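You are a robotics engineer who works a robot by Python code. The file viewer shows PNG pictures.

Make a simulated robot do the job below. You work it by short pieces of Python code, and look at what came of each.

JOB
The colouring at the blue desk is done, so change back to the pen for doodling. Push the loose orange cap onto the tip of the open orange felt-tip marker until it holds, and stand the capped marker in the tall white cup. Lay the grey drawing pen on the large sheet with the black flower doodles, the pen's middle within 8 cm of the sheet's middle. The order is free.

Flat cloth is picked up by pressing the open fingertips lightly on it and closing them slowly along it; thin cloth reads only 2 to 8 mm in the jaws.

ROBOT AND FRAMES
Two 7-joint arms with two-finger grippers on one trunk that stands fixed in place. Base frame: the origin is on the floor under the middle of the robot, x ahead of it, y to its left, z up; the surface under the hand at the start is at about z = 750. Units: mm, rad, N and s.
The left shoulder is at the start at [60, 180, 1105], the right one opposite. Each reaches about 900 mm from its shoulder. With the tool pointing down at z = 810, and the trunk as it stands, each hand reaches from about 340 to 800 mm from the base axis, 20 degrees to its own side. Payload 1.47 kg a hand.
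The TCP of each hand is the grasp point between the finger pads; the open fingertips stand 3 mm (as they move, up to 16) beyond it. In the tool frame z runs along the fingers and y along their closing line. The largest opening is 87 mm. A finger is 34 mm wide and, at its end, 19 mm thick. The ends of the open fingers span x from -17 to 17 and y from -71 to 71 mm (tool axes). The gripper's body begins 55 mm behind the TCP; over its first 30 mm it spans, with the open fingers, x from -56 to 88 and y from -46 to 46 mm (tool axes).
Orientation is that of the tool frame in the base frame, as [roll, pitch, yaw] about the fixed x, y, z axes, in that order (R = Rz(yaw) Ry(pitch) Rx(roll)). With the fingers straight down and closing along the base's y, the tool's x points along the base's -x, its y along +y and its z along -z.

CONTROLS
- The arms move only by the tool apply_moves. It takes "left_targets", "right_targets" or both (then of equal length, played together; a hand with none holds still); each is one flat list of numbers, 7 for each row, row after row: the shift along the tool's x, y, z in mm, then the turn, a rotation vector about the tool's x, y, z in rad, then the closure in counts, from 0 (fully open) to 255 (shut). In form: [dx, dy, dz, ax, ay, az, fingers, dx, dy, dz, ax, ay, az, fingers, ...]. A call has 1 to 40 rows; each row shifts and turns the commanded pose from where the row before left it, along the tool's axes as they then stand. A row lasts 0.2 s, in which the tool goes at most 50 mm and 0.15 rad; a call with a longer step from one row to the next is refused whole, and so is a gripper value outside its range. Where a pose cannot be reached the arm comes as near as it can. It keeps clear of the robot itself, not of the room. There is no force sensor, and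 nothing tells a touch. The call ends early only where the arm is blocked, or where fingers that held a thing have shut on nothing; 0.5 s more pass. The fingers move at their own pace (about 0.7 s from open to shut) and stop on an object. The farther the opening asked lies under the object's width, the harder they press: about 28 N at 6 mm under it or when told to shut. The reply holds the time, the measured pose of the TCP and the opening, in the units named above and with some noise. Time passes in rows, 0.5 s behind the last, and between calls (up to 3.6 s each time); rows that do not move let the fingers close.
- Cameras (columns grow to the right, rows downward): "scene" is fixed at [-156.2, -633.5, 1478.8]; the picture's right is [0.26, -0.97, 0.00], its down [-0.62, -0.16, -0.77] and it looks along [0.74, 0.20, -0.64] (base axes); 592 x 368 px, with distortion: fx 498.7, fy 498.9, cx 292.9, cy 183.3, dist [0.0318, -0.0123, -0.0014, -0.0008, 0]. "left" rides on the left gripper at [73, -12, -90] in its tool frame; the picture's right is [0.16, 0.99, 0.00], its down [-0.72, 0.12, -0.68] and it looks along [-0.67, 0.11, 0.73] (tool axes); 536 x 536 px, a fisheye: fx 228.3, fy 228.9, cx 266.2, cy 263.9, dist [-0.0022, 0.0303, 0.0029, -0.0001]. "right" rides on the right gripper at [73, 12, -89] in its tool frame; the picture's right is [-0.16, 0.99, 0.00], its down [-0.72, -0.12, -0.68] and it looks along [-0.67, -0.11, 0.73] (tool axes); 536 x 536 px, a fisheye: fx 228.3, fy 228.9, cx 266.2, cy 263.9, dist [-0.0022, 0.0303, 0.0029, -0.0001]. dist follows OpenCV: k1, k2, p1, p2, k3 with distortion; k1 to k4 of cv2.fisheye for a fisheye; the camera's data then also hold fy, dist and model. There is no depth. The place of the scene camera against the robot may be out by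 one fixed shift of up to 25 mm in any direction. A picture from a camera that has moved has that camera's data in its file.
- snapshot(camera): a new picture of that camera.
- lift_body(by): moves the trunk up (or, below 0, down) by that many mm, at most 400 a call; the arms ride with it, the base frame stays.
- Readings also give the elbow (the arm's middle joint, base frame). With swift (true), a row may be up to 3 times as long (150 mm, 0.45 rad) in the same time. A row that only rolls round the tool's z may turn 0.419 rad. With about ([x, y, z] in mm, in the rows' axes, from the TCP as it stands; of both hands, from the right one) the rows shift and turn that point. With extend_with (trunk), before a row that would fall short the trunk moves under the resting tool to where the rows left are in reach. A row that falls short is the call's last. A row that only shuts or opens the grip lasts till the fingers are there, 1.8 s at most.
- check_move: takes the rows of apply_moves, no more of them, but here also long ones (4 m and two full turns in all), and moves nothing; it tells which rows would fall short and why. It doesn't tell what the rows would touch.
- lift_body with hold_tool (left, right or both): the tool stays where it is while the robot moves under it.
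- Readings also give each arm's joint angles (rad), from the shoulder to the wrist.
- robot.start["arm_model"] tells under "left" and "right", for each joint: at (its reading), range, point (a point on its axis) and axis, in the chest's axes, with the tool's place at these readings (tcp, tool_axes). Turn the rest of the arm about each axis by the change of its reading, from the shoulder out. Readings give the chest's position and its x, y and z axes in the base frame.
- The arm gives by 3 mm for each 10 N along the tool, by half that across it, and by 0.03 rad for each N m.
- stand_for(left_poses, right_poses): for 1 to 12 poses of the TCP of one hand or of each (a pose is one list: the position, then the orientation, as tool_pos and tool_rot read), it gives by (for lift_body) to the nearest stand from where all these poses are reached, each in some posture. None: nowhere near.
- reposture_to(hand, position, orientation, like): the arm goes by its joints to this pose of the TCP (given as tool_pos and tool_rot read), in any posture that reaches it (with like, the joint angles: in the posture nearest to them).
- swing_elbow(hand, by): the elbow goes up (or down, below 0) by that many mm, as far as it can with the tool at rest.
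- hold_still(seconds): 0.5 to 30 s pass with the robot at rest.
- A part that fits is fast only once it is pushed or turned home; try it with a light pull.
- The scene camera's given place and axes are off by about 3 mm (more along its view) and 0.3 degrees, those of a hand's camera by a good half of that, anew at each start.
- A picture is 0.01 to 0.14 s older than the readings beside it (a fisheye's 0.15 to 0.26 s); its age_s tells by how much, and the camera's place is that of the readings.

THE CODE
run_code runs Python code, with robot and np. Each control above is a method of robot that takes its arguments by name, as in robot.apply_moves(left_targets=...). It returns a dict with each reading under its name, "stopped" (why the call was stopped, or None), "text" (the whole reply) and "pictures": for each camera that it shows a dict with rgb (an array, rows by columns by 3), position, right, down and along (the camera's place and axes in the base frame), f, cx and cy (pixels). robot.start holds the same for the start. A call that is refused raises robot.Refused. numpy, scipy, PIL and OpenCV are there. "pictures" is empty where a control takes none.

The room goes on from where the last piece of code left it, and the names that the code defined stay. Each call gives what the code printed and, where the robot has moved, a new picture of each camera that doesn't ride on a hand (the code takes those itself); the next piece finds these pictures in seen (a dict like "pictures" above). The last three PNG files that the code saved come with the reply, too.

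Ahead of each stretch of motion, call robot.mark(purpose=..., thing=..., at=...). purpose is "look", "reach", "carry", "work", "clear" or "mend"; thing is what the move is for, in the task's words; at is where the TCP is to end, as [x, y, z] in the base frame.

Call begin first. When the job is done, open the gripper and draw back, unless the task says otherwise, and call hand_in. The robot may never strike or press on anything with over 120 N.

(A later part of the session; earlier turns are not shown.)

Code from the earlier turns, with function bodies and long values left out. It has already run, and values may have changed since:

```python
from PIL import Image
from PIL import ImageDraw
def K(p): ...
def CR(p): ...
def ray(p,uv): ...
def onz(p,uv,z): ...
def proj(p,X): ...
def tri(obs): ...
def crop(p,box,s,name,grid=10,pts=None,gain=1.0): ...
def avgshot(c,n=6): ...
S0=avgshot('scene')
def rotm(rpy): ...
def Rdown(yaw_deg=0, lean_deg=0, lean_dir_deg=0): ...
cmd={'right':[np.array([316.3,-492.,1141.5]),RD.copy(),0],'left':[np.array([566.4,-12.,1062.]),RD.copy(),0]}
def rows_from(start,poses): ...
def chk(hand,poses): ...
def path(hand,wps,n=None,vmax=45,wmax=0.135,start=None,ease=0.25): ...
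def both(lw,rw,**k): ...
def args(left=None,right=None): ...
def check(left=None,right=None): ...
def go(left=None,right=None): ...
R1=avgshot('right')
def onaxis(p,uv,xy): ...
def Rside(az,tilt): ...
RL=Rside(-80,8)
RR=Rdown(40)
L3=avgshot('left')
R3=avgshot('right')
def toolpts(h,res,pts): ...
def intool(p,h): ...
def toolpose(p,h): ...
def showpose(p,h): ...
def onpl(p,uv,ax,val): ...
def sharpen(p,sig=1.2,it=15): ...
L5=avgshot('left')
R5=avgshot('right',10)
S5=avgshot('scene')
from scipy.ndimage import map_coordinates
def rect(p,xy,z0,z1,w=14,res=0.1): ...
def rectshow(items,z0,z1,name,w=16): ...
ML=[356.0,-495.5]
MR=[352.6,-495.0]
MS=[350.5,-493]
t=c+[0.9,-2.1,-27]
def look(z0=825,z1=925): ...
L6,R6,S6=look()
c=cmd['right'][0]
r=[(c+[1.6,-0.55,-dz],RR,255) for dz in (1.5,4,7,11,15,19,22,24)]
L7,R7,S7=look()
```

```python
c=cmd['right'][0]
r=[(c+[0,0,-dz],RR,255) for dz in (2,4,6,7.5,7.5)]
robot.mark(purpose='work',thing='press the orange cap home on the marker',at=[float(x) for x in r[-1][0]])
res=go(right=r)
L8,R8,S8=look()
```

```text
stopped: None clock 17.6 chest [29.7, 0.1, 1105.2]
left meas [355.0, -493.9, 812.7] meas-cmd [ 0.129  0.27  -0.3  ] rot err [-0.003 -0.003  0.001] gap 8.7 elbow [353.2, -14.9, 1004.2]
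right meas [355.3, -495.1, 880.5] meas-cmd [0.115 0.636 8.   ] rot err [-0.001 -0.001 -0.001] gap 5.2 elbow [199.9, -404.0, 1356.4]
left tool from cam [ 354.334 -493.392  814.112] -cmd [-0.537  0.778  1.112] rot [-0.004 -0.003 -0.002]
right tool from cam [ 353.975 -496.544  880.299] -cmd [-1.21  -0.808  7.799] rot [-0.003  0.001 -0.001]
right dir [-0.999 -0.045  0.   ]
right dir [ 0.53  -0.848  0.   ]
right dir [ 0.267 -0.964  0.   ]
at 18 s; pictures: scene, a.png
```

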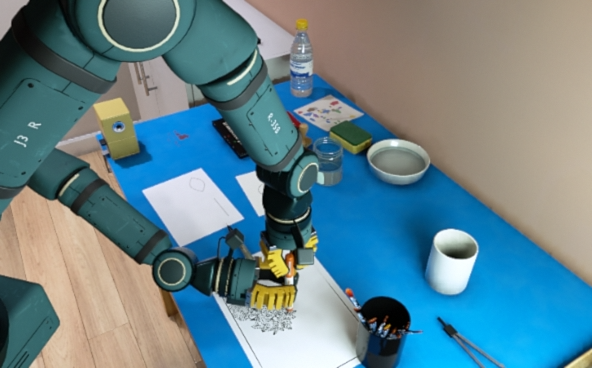

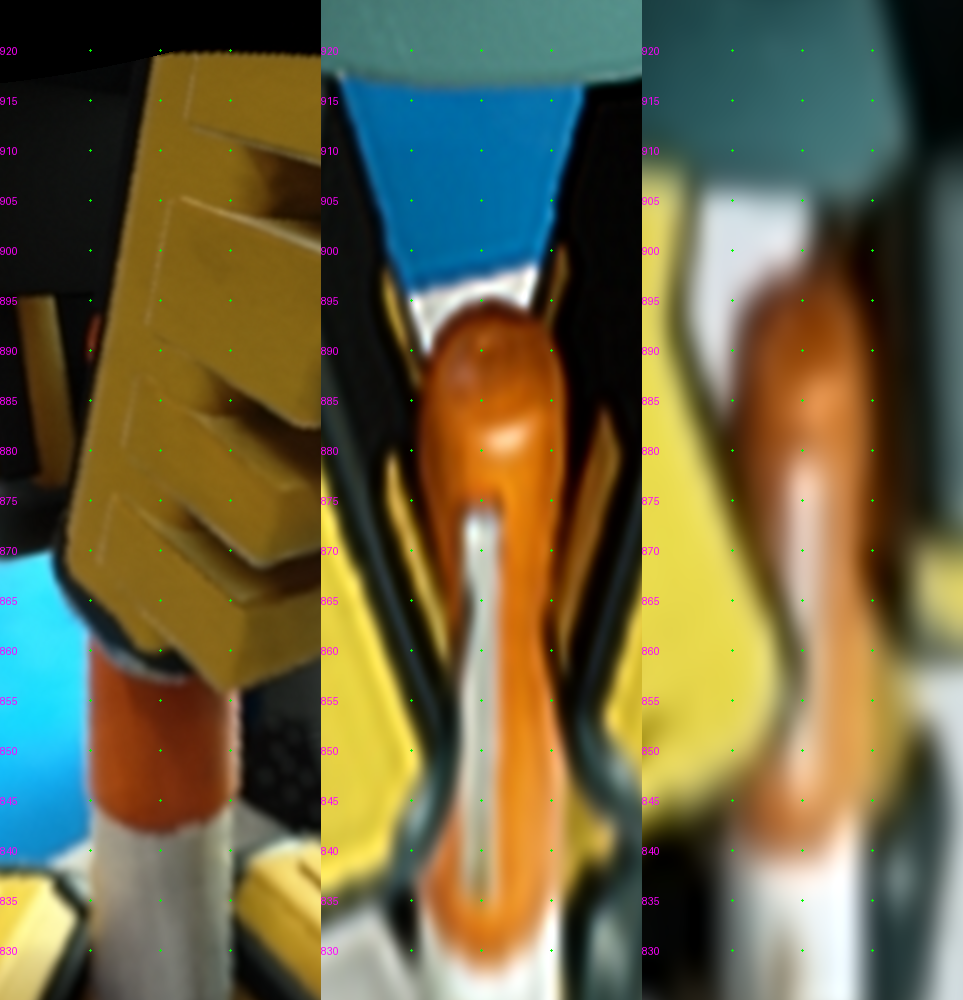

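```python
c=cmd['right'][0]
r=[(c+[0,0,dz],RR,255) for dz in (-1.5,-1.5,2,6,8,9.2)]
robot.mark(purpose='work',thing='light pull on the orange cap to check that it holds',at=[float(x) for x in r[-1][0]])
res=go(right=r)
L9,R9,S9=look()
ims=[np.array(Image.fromarray(p['rgb']).crop((235,140,315,240)).resize((400,500),Image.BICUBIC)) for p in (L6,L7,L8,L9)]
Image.fromarray(np.vstack([np.hstack(ims[:2]),np.hstack(ims[2:])])).save('b.png')
```

```text
stopped: None clock 19.1 chest [30.1, -0.5, 1105.1]
left meas [354.4, -493.5, 814.8] meas-cmd [-0.471  0.67   1.8  ] rot err [-0.006 -0.005 -0.002] gap 8.7 elbow [351.8, -14.5, 1007.1]
right meas [354.0, -493.7, 883.4] meas-cmd [-1.185  2.036  1.7  ] rot err [0.002 0.003 0.   ] gap 0.4 elbow [194.8, -403.1, 1362.4]
left tool from cam [ 355.005 -494.426  816.537] -cmd [ 0.134 -0.256  3.537] rot [-0.007 -0.004 -0.002]
right tool from cam [ 355.834 -495.51   882.411] -cmd [0.648 0.226 0.711] rot [0.    0.003 0.   ]
right dir [-0.999 -0.038  0.   ]
right dir [ 0.537 -0.843  0.   ]
right dir [ 0.267 -0.964  0.   ]
at 19 s; pictures: scene, a.png, b.png
```

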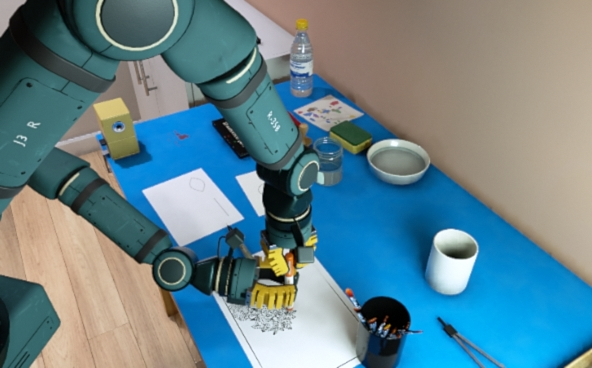

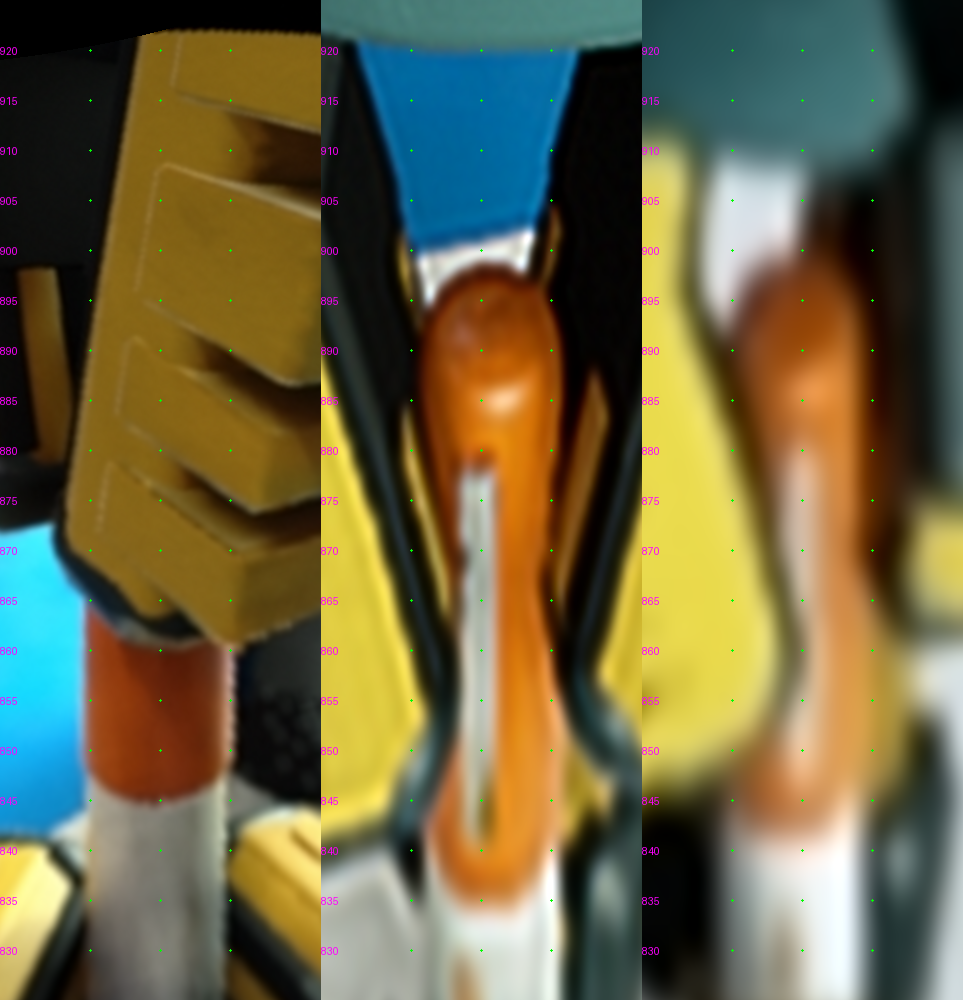

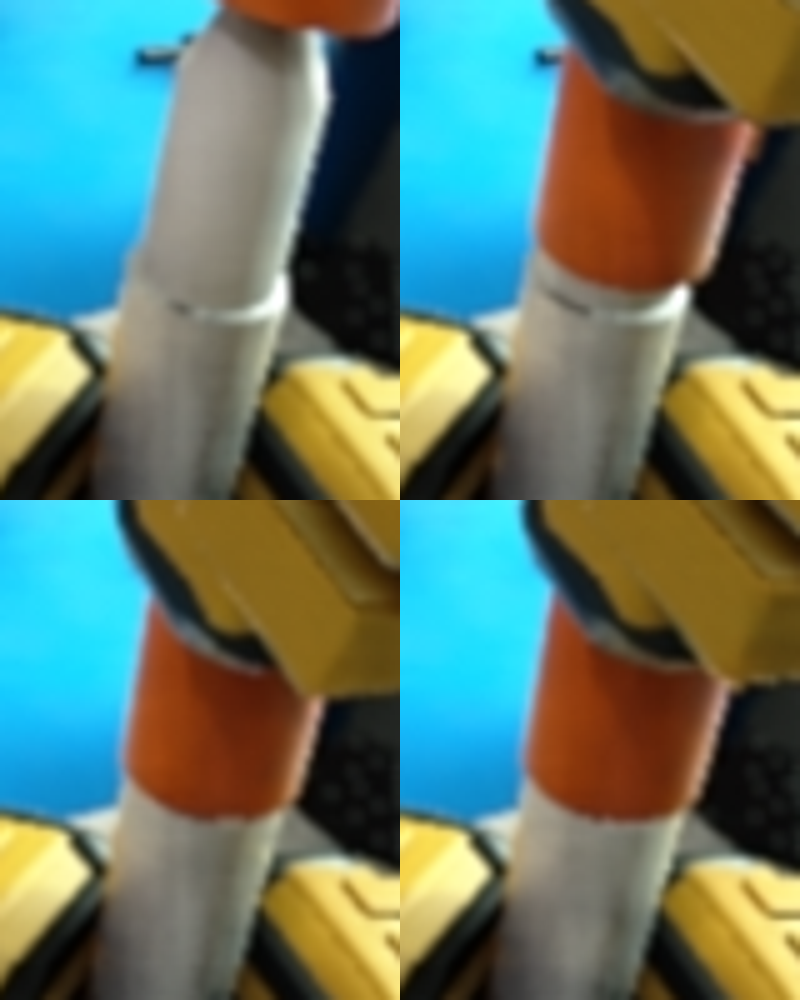

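```python
from scipy.optimize import least_squares
rimR=[(19.5,157.5),(30,163),(40,171),(50,184),(57,197),(61.5,212),(62.5,226),(59,238),(50,242.5),(40,242),(30,237.5),(20,230),(10,218.5),(3,208)]
rimS=[(433.3,240),(436,233),(442,229.3),(450,228.3),(460,230.3),(470,235.5),(476.5,243),(476.5,251),(470,257.3),(460,258.7),(450,257.3),(440,251.5),(435,246)]
def fitc(p,uvs,z):
    X=np.array([onz(p,u,z)[:2] for u in uvs]); f=least_squares(lambda q:np.linalg.norm(X-q[:2],axis=1)-q[2],[490,-755,37]); return f.x,np.std(f.fun).round(2)
for z in (840,843,846,849): print(z,fitc(R1,rimR,z),fitc(S0,rimS,z))
print([onaxis(L3,uv,[491,-756]) for uv in [(183.5,85.5),(235,87),(184,144),(229.5,144)]])
CUP=np.array([491,-756.]); RC=Rdown(40,10,-53); dirc=np.array([np.cos(np.radians(-53)),np.sin(np.radians(-53))])
base=np.r_[CUP-10*dirc,868]; tc=base-130.5*RC[:,2]; print(tc)
cl=cmd['left'][0]; cr=cmd['right'][0]
l0=[(cl,RL,140)]; r0=[(cr,RR,255)]
lw=[(cl-60*RL[:,2]+[0,0,4],RL,120),([380,-270,900],Rside(-80,20),110)]
rw=[(cr+[0,0,45],RR,255),([*(cr[:2]+0.35*(tc[:2]-cr[:2])),1005],Rdown(40,3,-53),255),([*(cr[:2]+0.8*(tc[:2]-cr[:2])),1010],Rdown(40,8.5,-53),255),(tc,RC,255)]
r=path('right',rw,vmax=38); l=path('left',lw,n=len(r),start=[cl,RL,140])
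for a,b in zip(l,r): print(a[0],b[0],'base',b[0]+130.5*b[1][:,2])
check(l0+l+l[-1:],r0+r+[(tc-[0,0,116],RC,255)])
```

```text
840 (array([ 498.007, -768.44 ,   38.015]), np.float64(0.48)) (array([ 497.137, -752.348,   36.526]), np.float64(0.5))
843 (array([ 495.623, -764.065,   36.983]), np.float64(0.47)) (array([ 494.069, -751.79 ,   36.354]), np.float64(0.5))
846 (array([ 493.239, -759.691,   35.951]), np.float64(0.46)) (array([ 491.001, -751.232,   36.183]), np.float64(0.5))
849 (array([ 490.855, -755.316,   34.919]), np.float64(0.44)) (array([ 487.933, -750.674,   36.011]), np.float64(0.5))
[(41.19, 851.68), (-34.0, 851.08), (41.57, 755.66), (-33.77, 754.89)]
[ 471.344 -729.916  996.517]
[ 353.387 -488.523  813.913] [ 355.185 -495.736  890.321] base [ 355.185 -495.736  759.821]
[ 349.842 -474.275  816.456] [ 355.185 -495.736  911.193] base [ 355.185 -495.736  780.693]
[ 345.648 -451.785  821.243] [ 356.269 -497.921  939.13 ] base [ 356.776 -498.593  808.633]
[ 344.608 -426.899  827.825] [ 366.15  -517.841  969.84 ] base [ 367.895 -520.157  839.373]
[ 345.43  -402.376  835.536] [ 381.67  -549.129  994.533] base [ 384.653 -553.089  864.128]
[ 347.444 -378.11   844.347] [ 397.102 -580.242 1005.256] base [ 401.421 -585.973  874.953]
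[ 350.911 -354.141  854.27 ] [ 412.413 -611.109 1007.699] base [ 419.049 -619.916  877.666]
[ 356.093 -330.512  865.315] [ 429.06  -644.669 1009.314] base [ 438.007 -656.543  879.663]
[ 363.251 -307.264  877.494] [ 445.635 -678.086 1009.987] base [ 456.887 -693.017  880.833]
[ 371.381 -287.185  889.14 ] [ 459.475 -705.988 1005.779] base [ 472.071 -722.703  876.968]
[ 377.416 -274.818  896.868] [ 468.007 -723.189  999.239] base [ 481.352 -740.897  870.637]
[ 380. -270.  900.] [ 471.344 -729.916  996.517] base [ 484.982 -748.014  868.   ]
every row is in reach
at 19 s; pictures: scene
```

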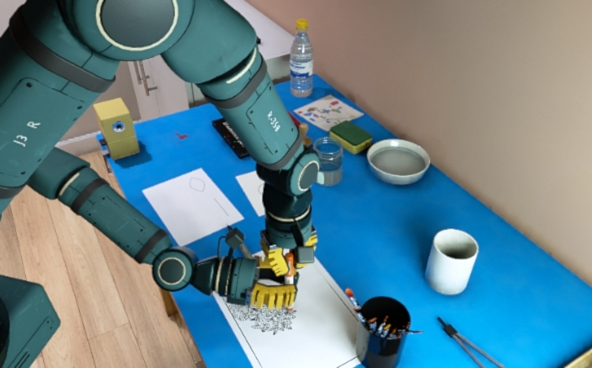

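```python
robot.mark(purpose='carry',thing='capped orange marker to the tall white cup (left hand lets go and draws back)',at=[float(x) for x in tc])
res=go(l0+l,r0+r)
R10=avgshot('right',8);S10=avgshot('scene');L10=avgshot('left')
showpose(R10,'right')
th=np.linspace(0,2*np.pi,24,endpoint=False)
def circ(c,r,z): return np.c_[c[0]+r*np.cos(th),c[1]+r*np.sin(th),np.full(len(th),z)]
crop(sharpen(R10),(200,90,340,280),6,'a.png',pts=proj(R10,np.vstack([circ(CUP,36,848),circ(CUP,33,755)])))
crop(S10,(400,120,530,310),6,'b.png',pts=proj(S10,[base]))
crop(L10,(0,0,536,536),2,'c.png',grid=50,pts=proj(L10,[base]))
```

```text
stopped: None clock 22.8 chest [29.8, 0.1, 1107.0]
left meas [378.9, -268.9, 898.2] meas-cmd [-1.1  1.1 -1.8] rot err [-0.005 -0.     0.003] gap 52.0 elbow [420.9, 168.1, 1168.7]
right meas [470.3, -730.2, 997.6] meas-cmd [-1.044 -0.284  1.083] rot err [ 0.002  0.    -0.001] gap 0.2 elbow [236.0, -458.6, 1270.7]
right tool from cam [ 470.451 -729.703  997.771] -cmd [-0.893  0.213  1.254] rot [ 0.003  0.004 -0.001]
at 23 s; pictures: scene, a.png, b.png, c.png
```

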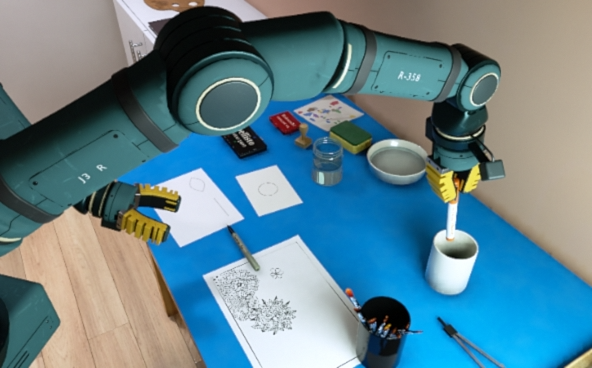

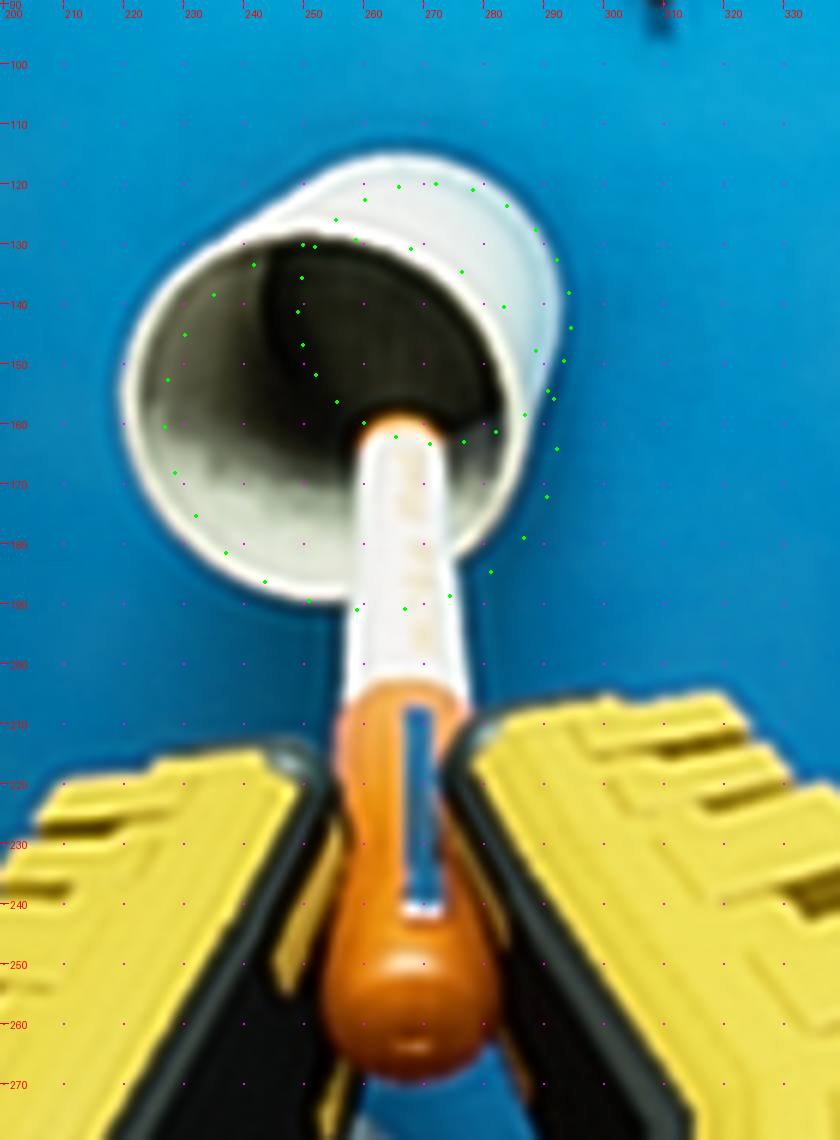

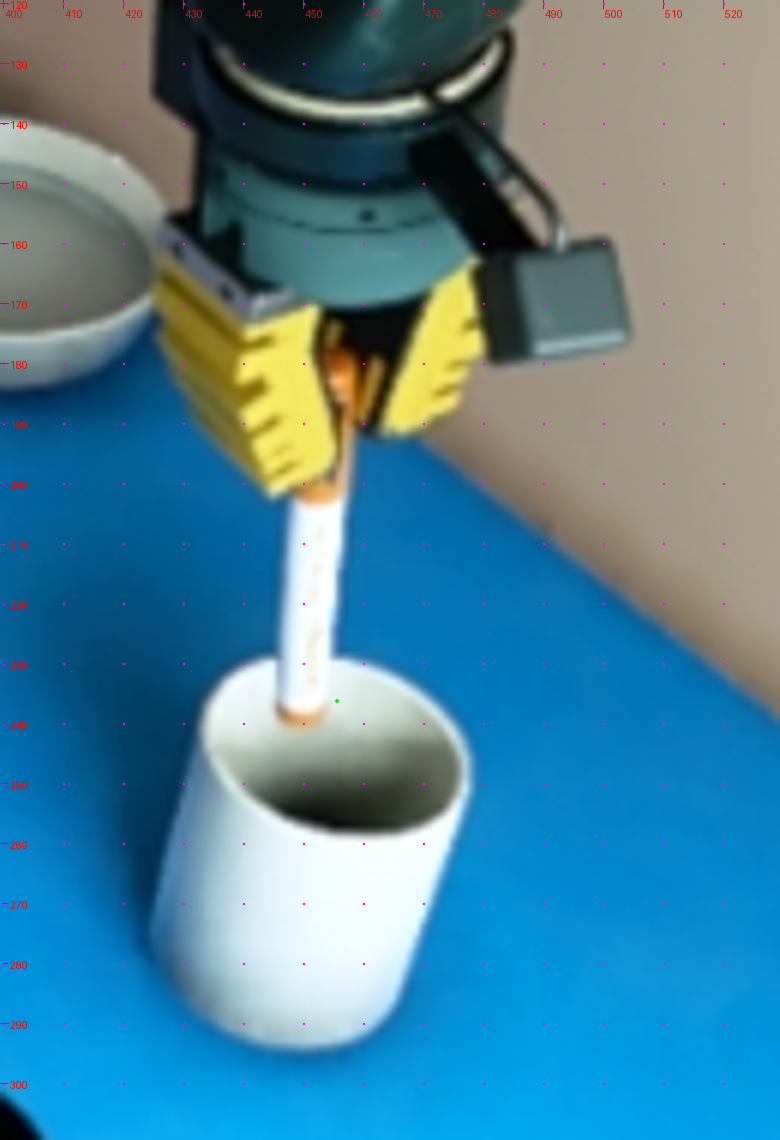

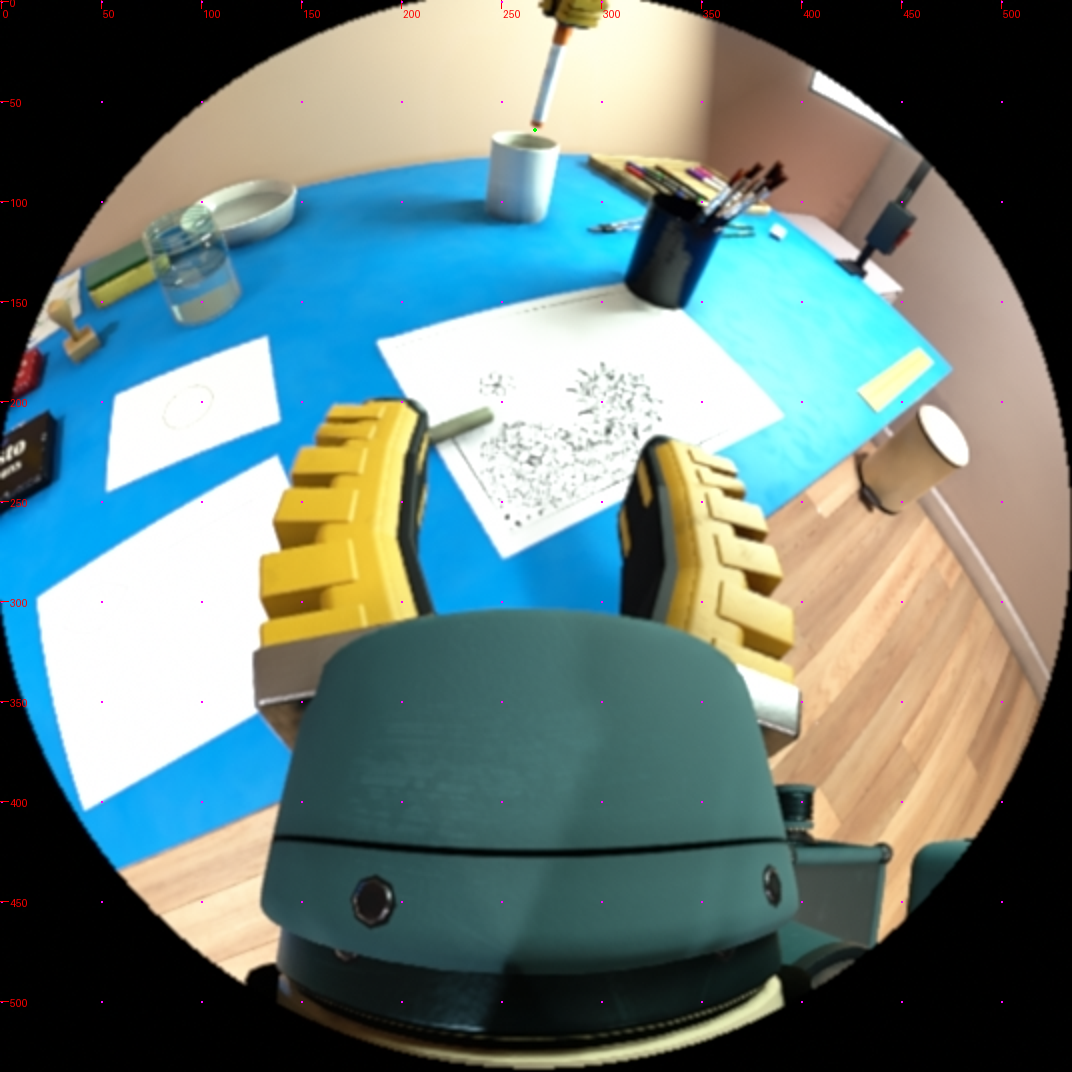

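```python
rim10=[(221,155),(224,142),(232,133),(243,128),(253,127),(265,130),(276,137),(283,148),(285.5,160),(283,173),(277,181),(254,188),(243,186.5),(232,180),(224,168)]
for z in (843,846,849): print(z,fitc(R10,rim10,z),fitc(R1,rimR,z))
b=onz(R10,(266.3,165.2),869); print('foot',b,tri([(R10,(266.3,165.2)),(S10,(449.2,238))]))
print('rim tri',tri([(R10,(253,157.7)),(S10,(455.2,243.2))]))
crop(sharpen(R10),(210,105,300,195),10,'a.png',gain=3)
fl=[(244,132),(243,138),(243.5,145),(246,152),(250,157)]
for z in (750,755,760): print(z,[np.round(np.linalg.norm(onz(R10,u,z)[:2]-fitc(R10,rim10,846)[0][:2]),1) for u in fl])
```

```text
843 (array([ 494.153, -763.669,   36.598]), np.float64(0.41)) (array([ 495.623, -764.065,   36.983]), np.float64(0.47))
846 (array([ 492.956, -763.566,   36.143]), np.float64(0.4)) (array([ 493.239, -759.691,   35.951]), np.float64(0.46))
849 (array([ 491.758, -763.463,   35.688]), np.float64(0.4)) (array([ 490.855, -755.316,   34.919]), np.float64(0.44))
foot [ 481.702 -748.004  869.   ] (array([ 488.047, -743.494,  856.638]), [4.31, 4.31])
rim tri (array([ 494.77, -758.31,  840.62]), [5.94, 5.94])
750 [np.float64(35.9), np.float64(35.9), np.float64(36.6), np.float64(37.7), np.float64(38.2)]
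755 [np.float64(35.0), np.float64(34.6), np.float64(34.9), np.float64(35.9), np.float64(36.2)]
760 [np.float64(34.1), np.float64(33.4), np.float64(33.4), np.float64(34.0), np.float64(34.2)]
at 23 s; pictures: a.png
```

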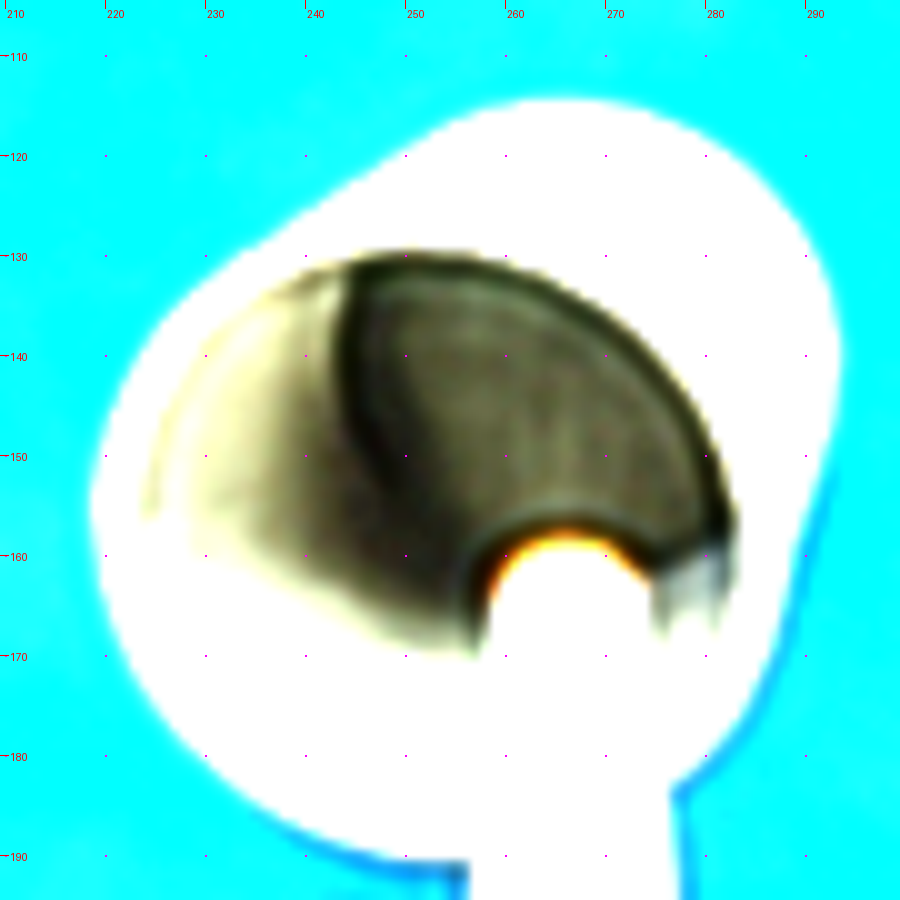

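```python
c=cmd['right'][0]; t=c+[6.3,-8,-113]
r=path('right',[(c+[5,-6.4,-35],RC,255),(t,RC,255)],vmax=22,ease=0.35)
check(right=r)
robot.mark(purpose='carry',thing='capped orange marker into the tall white cup',at=[float(x) for x in t])
res=go(right=r)
R11=avgshot('right',8);S11=avgshot('scene');L11=avgshot('left')
showpose(R11,'right')
crop(sharpen(R11),(150,110,340,290),5,'a.png')
crop(S11,(400,160,530,310),6,'b.png')
crop(L11,(225,20,315,120),8,'c.png')
```

```text
every row is in reach
stopped: None clock 24.8 chest [29.7, 0.3, 1107.1]
left meas [379.0, -268.8, 898.3] meas-cmd [-1.   1.2 -1.7] rot err [-0.005 -0.     0.003] gap 50.6 elbow [420.9, 168.1, 1168.7]
right meas [477.2, -736.6, 884.7] meas-cmd [-0.444  1.316  1.183] rot err [ 0.002  0.    -0.001] gap 0.2 elbow [252.3, -474.5, 1205.3]
right tool from cam [ 477.867 -736.935  885.997] -cmd [0.222 0.98  2.48 ] rot [ 0.001  0.    -0.001]
at 25 s; pictures: scene, a.png, b.png, c.png
```

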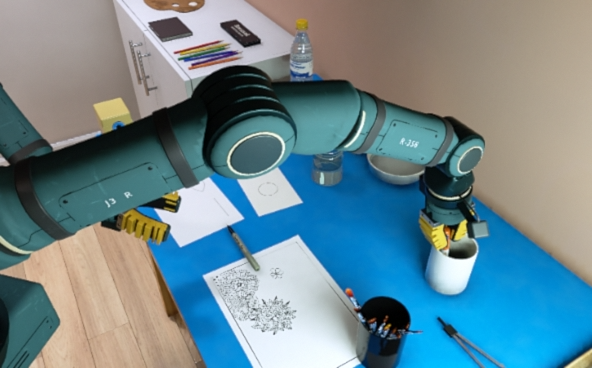

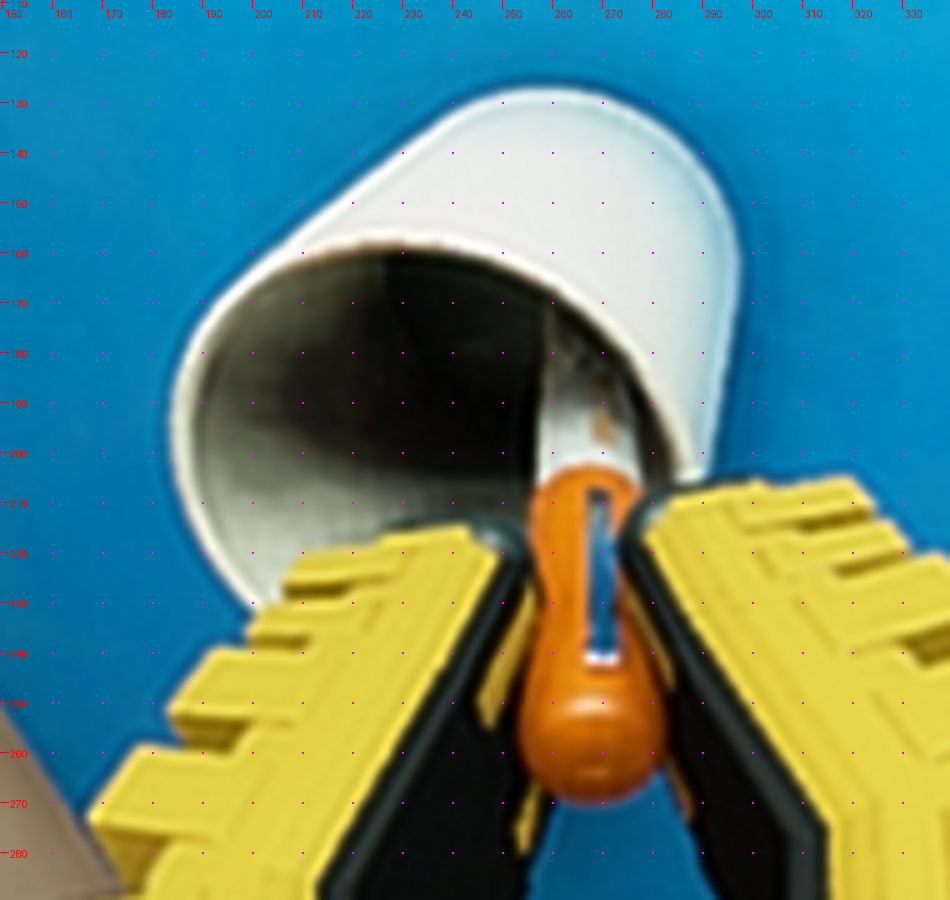

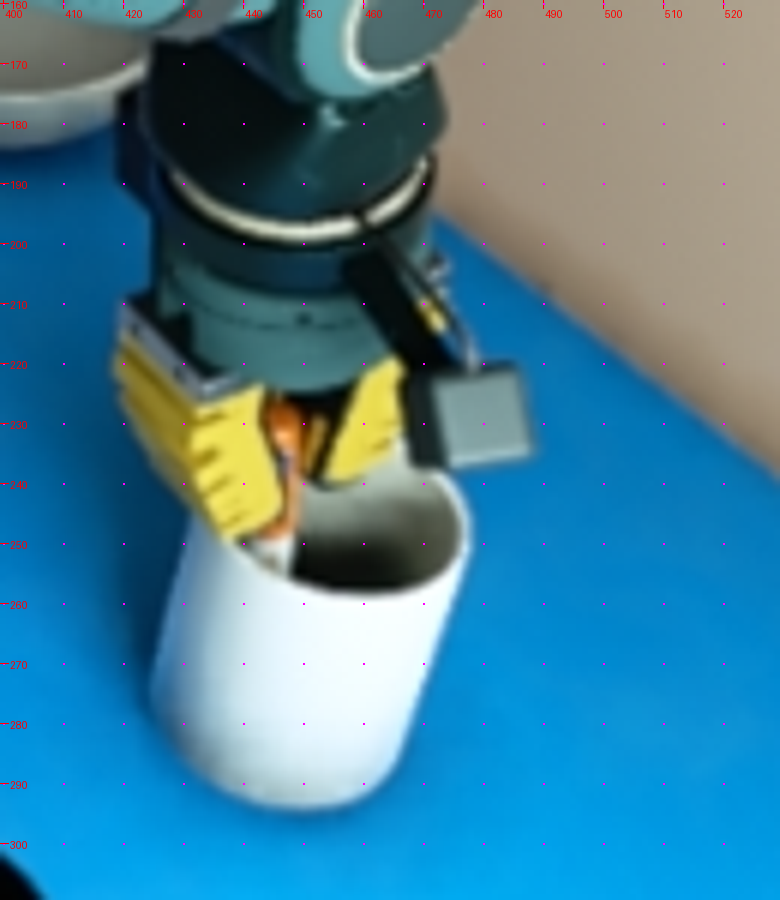

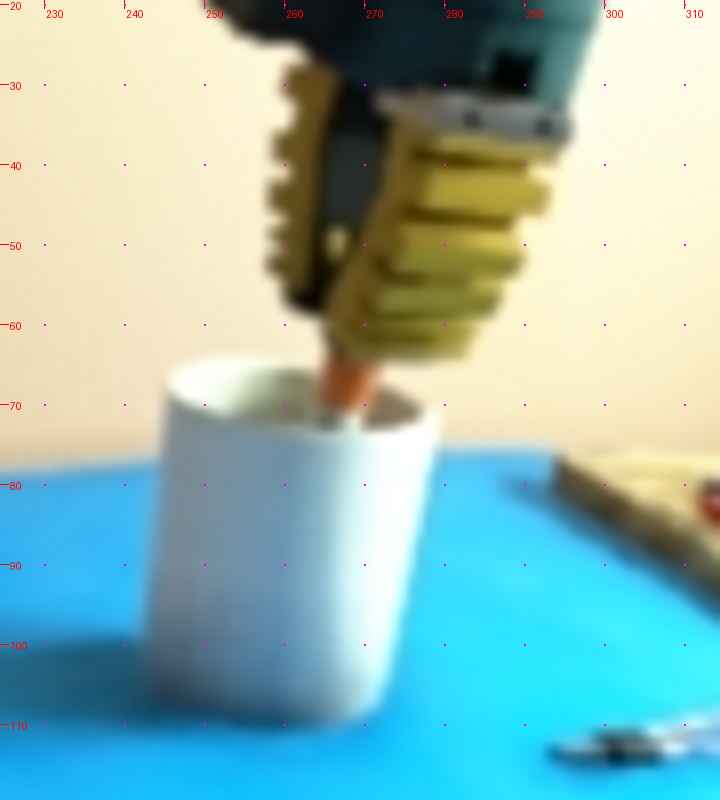

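```python
pb=onz(R1,(440.8,180),756); pt=onz(R1,(439.8,264.5),755); print(pb,pt,onz(R3,(461,259),756),onz(R3,(425,331),755))
PM=(pb+pt)[:2]/2; yawp=np.degrees(np.arctan2(*(pt-pb)[1::-1])); print(PM,yawp)
RP=Rdown(yawp)
c=cmd['right'][0]+[0,0,-1.5]
up=c-50*RC[:,2]
r0=[(c,RC,255),(c,RC,165)]
r=path('right',[(up,RC,160),([*(up[:2]+0.3*(PM-up[:2])),945],Rdown(42,6,-53),160),([*(up[:2]+0.9*(PM-up[:2])),860],RP,160),([*PM,812],RP,160)],start=[c,RC,165],vmax=44)
for a in r: print(a[0])
check(right=r0+r)
robot.mark(purpose='clear',thing='capped orange marker in the tall white cup',at=[float(x) for x in c])
res=go(right=r0)
R12=avgshot('right',8);crop(sharpen(R12),(150,110,340,290),5,'a.png')
```

```text
[ 417.798 -412.879  756.   ] [ 517.075 -313.693  755.   ] [ 421.563 -414.255  756.   ] [ 516.248 -318.383  755.   ]
[ 467.436 -363.286] 44.973872607305495
[ 476.664 -737.719  891.265]
[ 474.36  -735.829  913.001]
[ 472.333 -730.079  932.064]
[ 471.65  -702.461  939.49 ]
[ 471.25  -655.281  943.938]
[ 470.808 -612.074  944.822]
[ 470.276 -572.852  940.007]
[ 469.737 -533.067  929.525]
[ 469.207 -493.994  914.587]
[ 468.705 -456.91   896.407]
[ 468.247 -423.093  876.199]
[ 467.866 -394.977  855.708]
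[ 467.626 -377.26   834.089]
[ 467.489 -367.215  818.397]
[ 467.436 -363.286  812.   ]
every row is in reach
stopped: None clock 25.6 chest [29.6, 0.4, 1107.0]
left meas [378.9, -268.8, 898.3] meas-cmd [-1.1  1.2 -1.7] rot err [-0.005 -0.     0.003] gap 50.6 elbow [420.9, 168.1, 1168.7]
right meas [477.1, -736.3, 883.4] meas-cmd [-0.544  1.616  1.383] rot err [ 0.002  0.    -0.001] gap 32.3 elbow [255.2, -473.9, 1203.2]
at 26 s; pictures: scene, a.png
```

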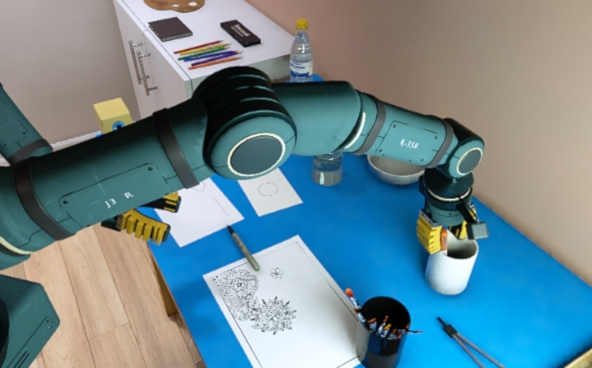

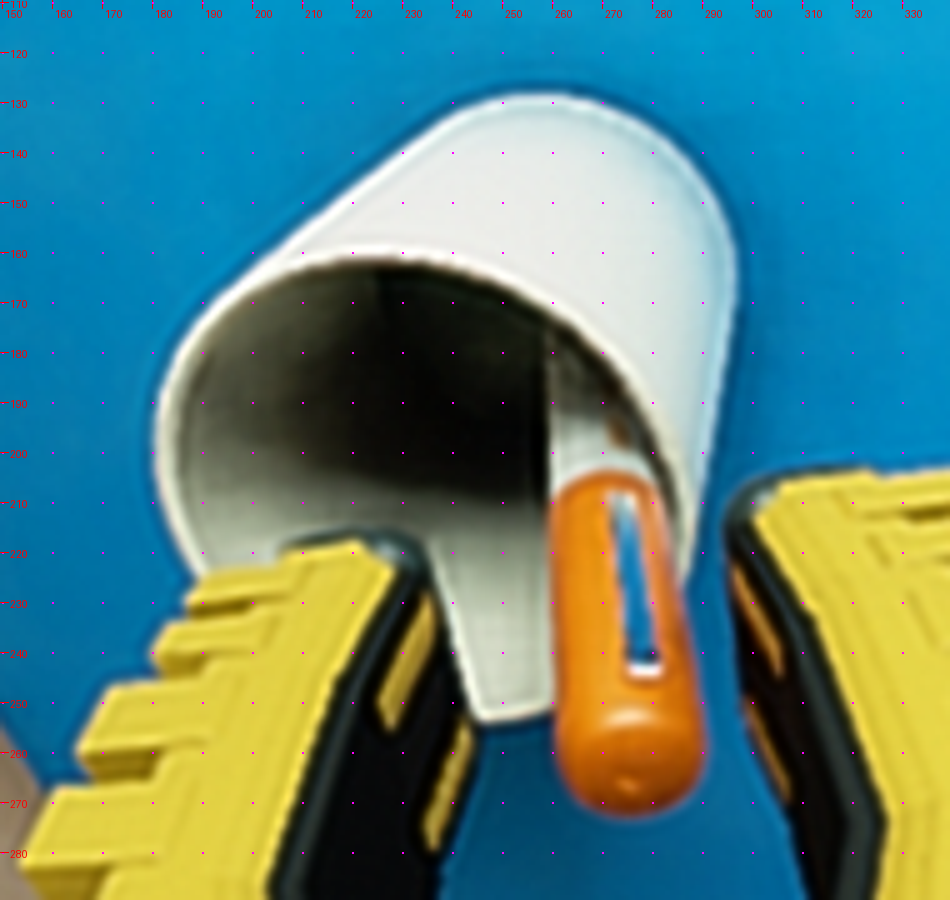

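```python
robot.mark(purpose='reach',thing='grey drawing pen',at=[float(PM[0]),float(PM[1]),812])
res=go(right=r)
R13=avgshot('right',8);S13=avgshot('scene');L13=avgshot('left')
showpose(R13,'right')
crop(sharpen(R13),(170,90,370,300),5,'a.png',pts=proj(R13,[pb,pt,[*PM,755.5]]))
crop(L13,(60,40,330,310),4,'b.png',grid=20)
```

```text
stopped: None clock 29.1 chest [29.6, 0.3, 1107.1]
left meas [379.0, -268.8, 898.3] meas-cmd [-1.   1.2 -1.7] rot err [-0.005 -0.001  0.005] gap 50.6 elbow [420.9, 168.1, 1168.7]
right meas [467.5, -362.0, 814.4] meas-cmd [0.064 1.286 2.4  ] rot err [-0.002  0.004 -0.003] gap 32.3 elbow [316.3, -345.6, 1307.6]
right tool from cam [ 465.892 -362.592  815.367] -cmd [-1.545  0.694  3.367] rot [-0.001  0.003 -0.003]
at 29 s; pictures: scene, a.png, b.png
```

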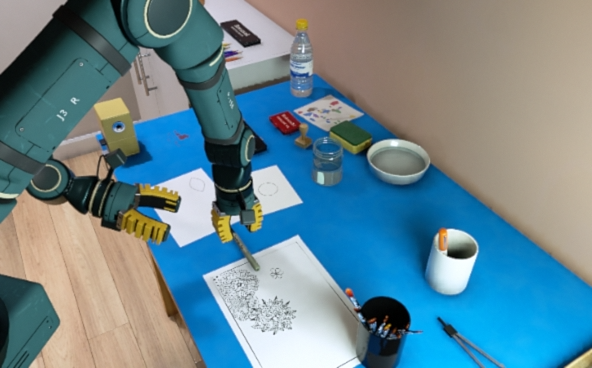

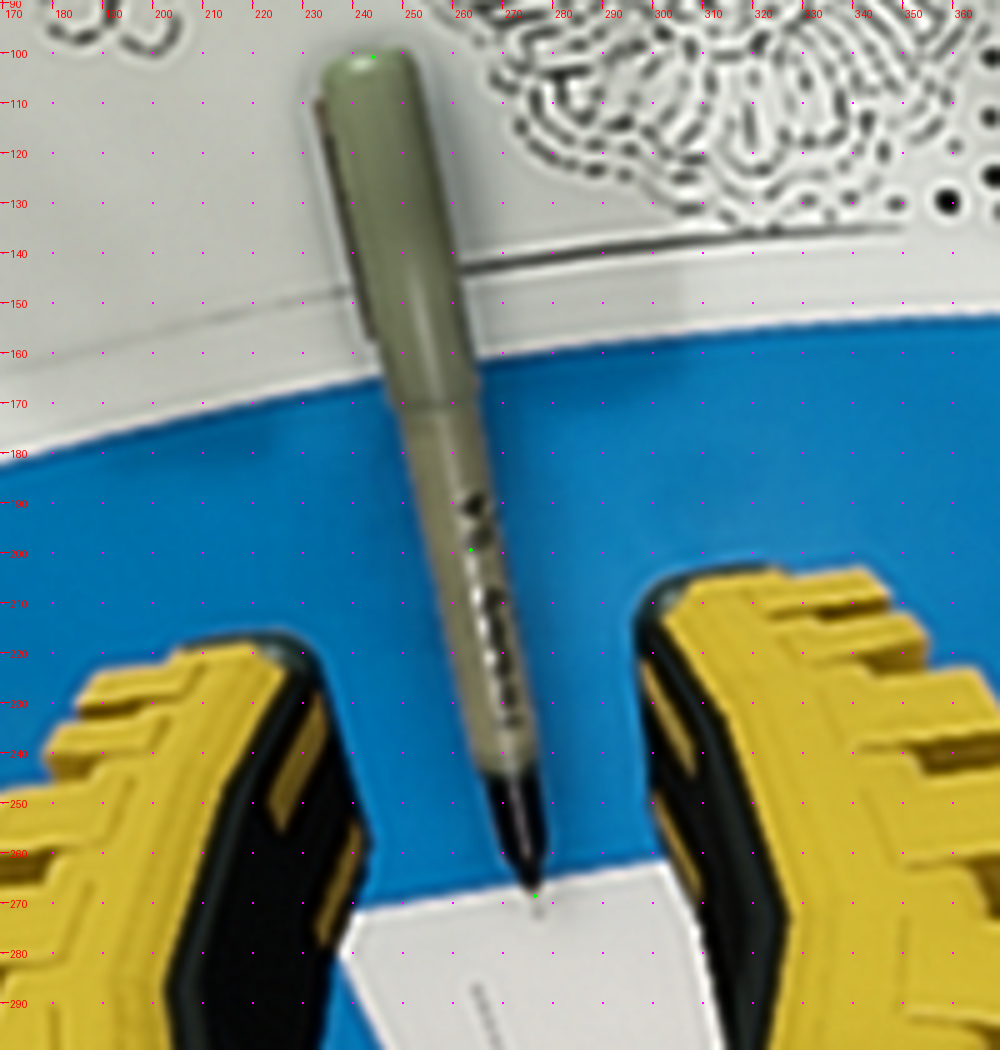

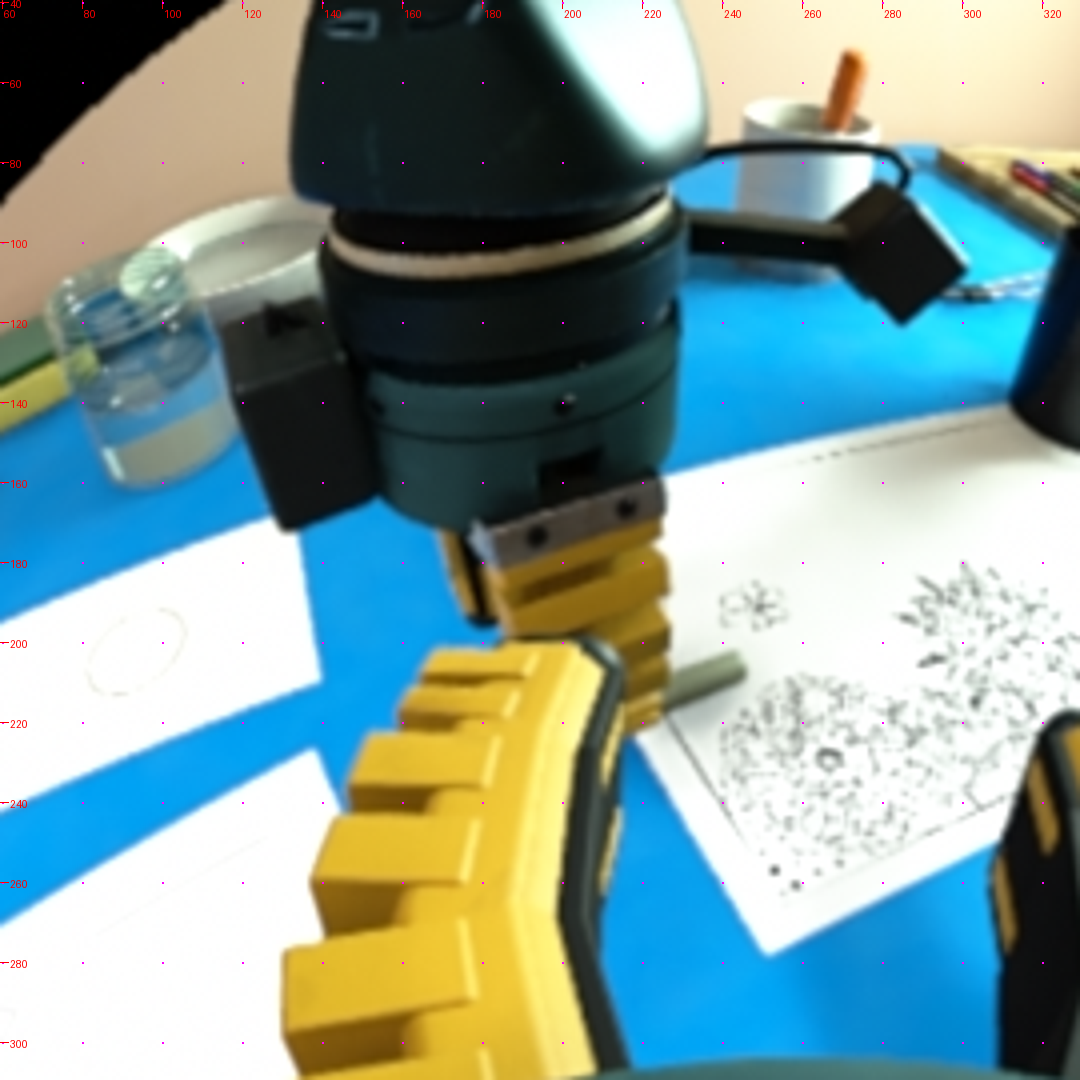

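```python
print('dot',tri([(R1,(484.7,180)),(R13,(359,129.7))]))
print('pen black start',tri([(R1,(440.5,253)),(R13,(271,244))]))
t13,Q13=toolpose(R13,'right'); Rt=intool(R13,'right')
for uv in [(243.2,105),(256.7,170),(261.6,200),(270.8,241),(276.3,267)]: print(onpl(Rt,uv,2,t13[2]-755.7))
print(onpl(Rt,(254,200),2,t13[2]-755.7),onpl(Rt,(269.3,198),2,t13[2]-755.7))
crop(R13,(0,0,536,536),2,'a.png',grid=50)
```

```text
dot (array([ 386.485, -343.537,  751.772]), [0.19, 0.19])
pen black start (array([ 497.587, -334.995,  756.808]), [1.13, 1.13])
[66.915 -2.936 59.667]
[22.432 -2.535 59.667]
[-0.842 -3.154 59.667]
[-38.734  -2.05   59.667]
[-68.419  -1.382  59.667]
[ 0.064 -8.561 59.667] [-0.116  2.57  59.667]
at 29 s; pictures: a.png
```

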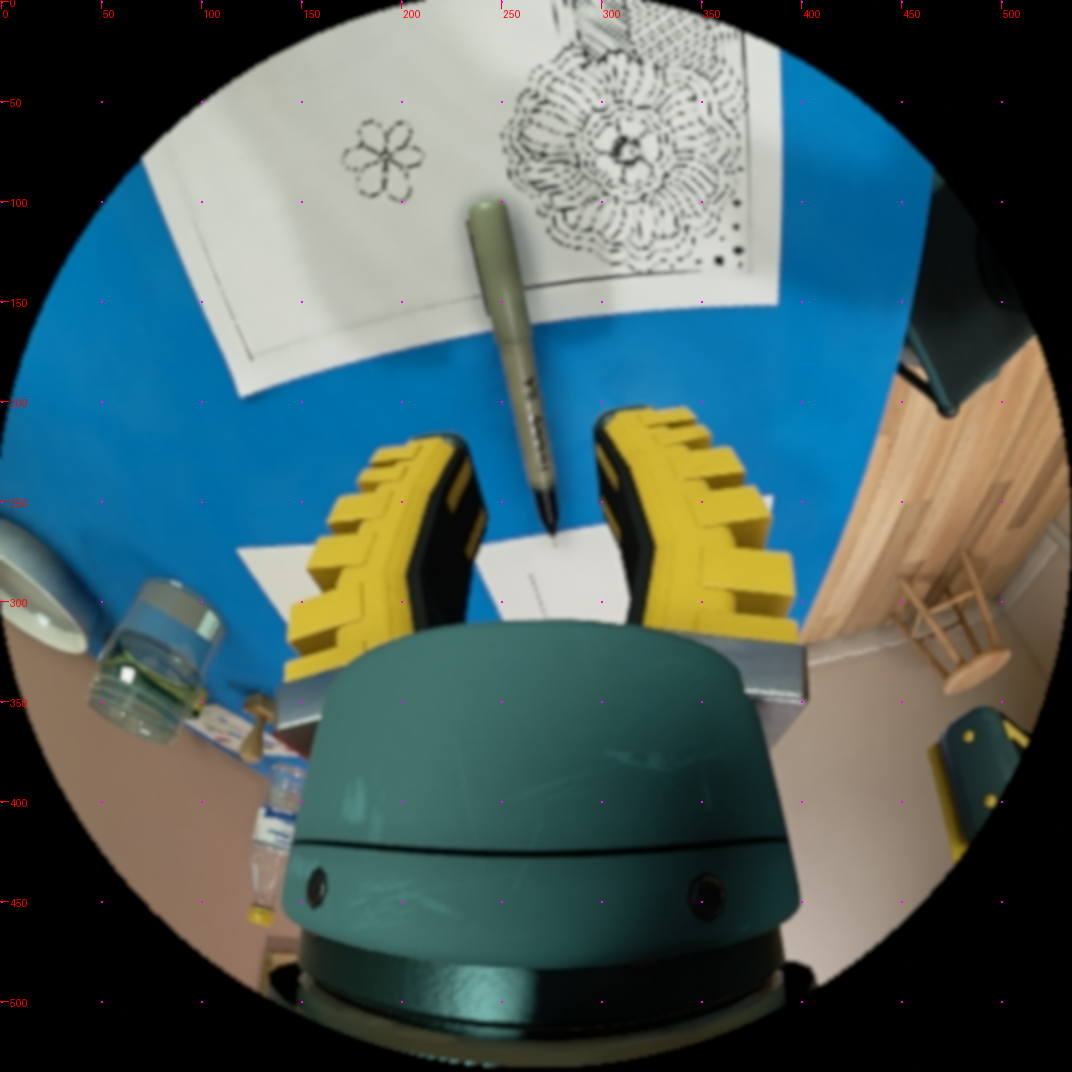

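```python
c=cmd['right'][0]; t=c-3.6*RP[:,1]+1.0*RP[:,0]; t[2]=765.3
r=path('right',[(t,RP,170)],vmax=16,ease=0.4)+[(t,RP,200),(t,RP,255)]
robot.mark(purpose='reach',thing='grey drawing pen',at=[float(x) for x in t])
res=go(right=r)
R14=avgshot('right',8);S14=avgshot('scene')
showpose(R14,'right')
crop(sharpen(R14),(170,90,370,320),5,'a.png'); crop(S14,(190,190,300,290),8,'b.png')
```

```text
stopped: None clock 31.6 chest [29.4, 0.5, 1107.1]
left meas [378.8, -268.7, 898.4] meas-cmd [-1.2  1.3 -1.6] rot err [-0.005 -0.001  0.005] gap 50.6 elbow [420.9, 168.1, 1168.7]
right meas [470.2, -364.3, 768.2] meas-cmd [0.927 2.239 2.9  ] rot err [-0.002  0.003 -0.   ] gap 0.2 elbow [342.1, -348.1, 1272.2]
right tool from cam [ 468.948 -365.568  769.515] -cmd [-0.326  0.972  4.215] rot [-0.002  0.005 -0.002]
at 32 s; pictures: scene, a.png, b.png
```

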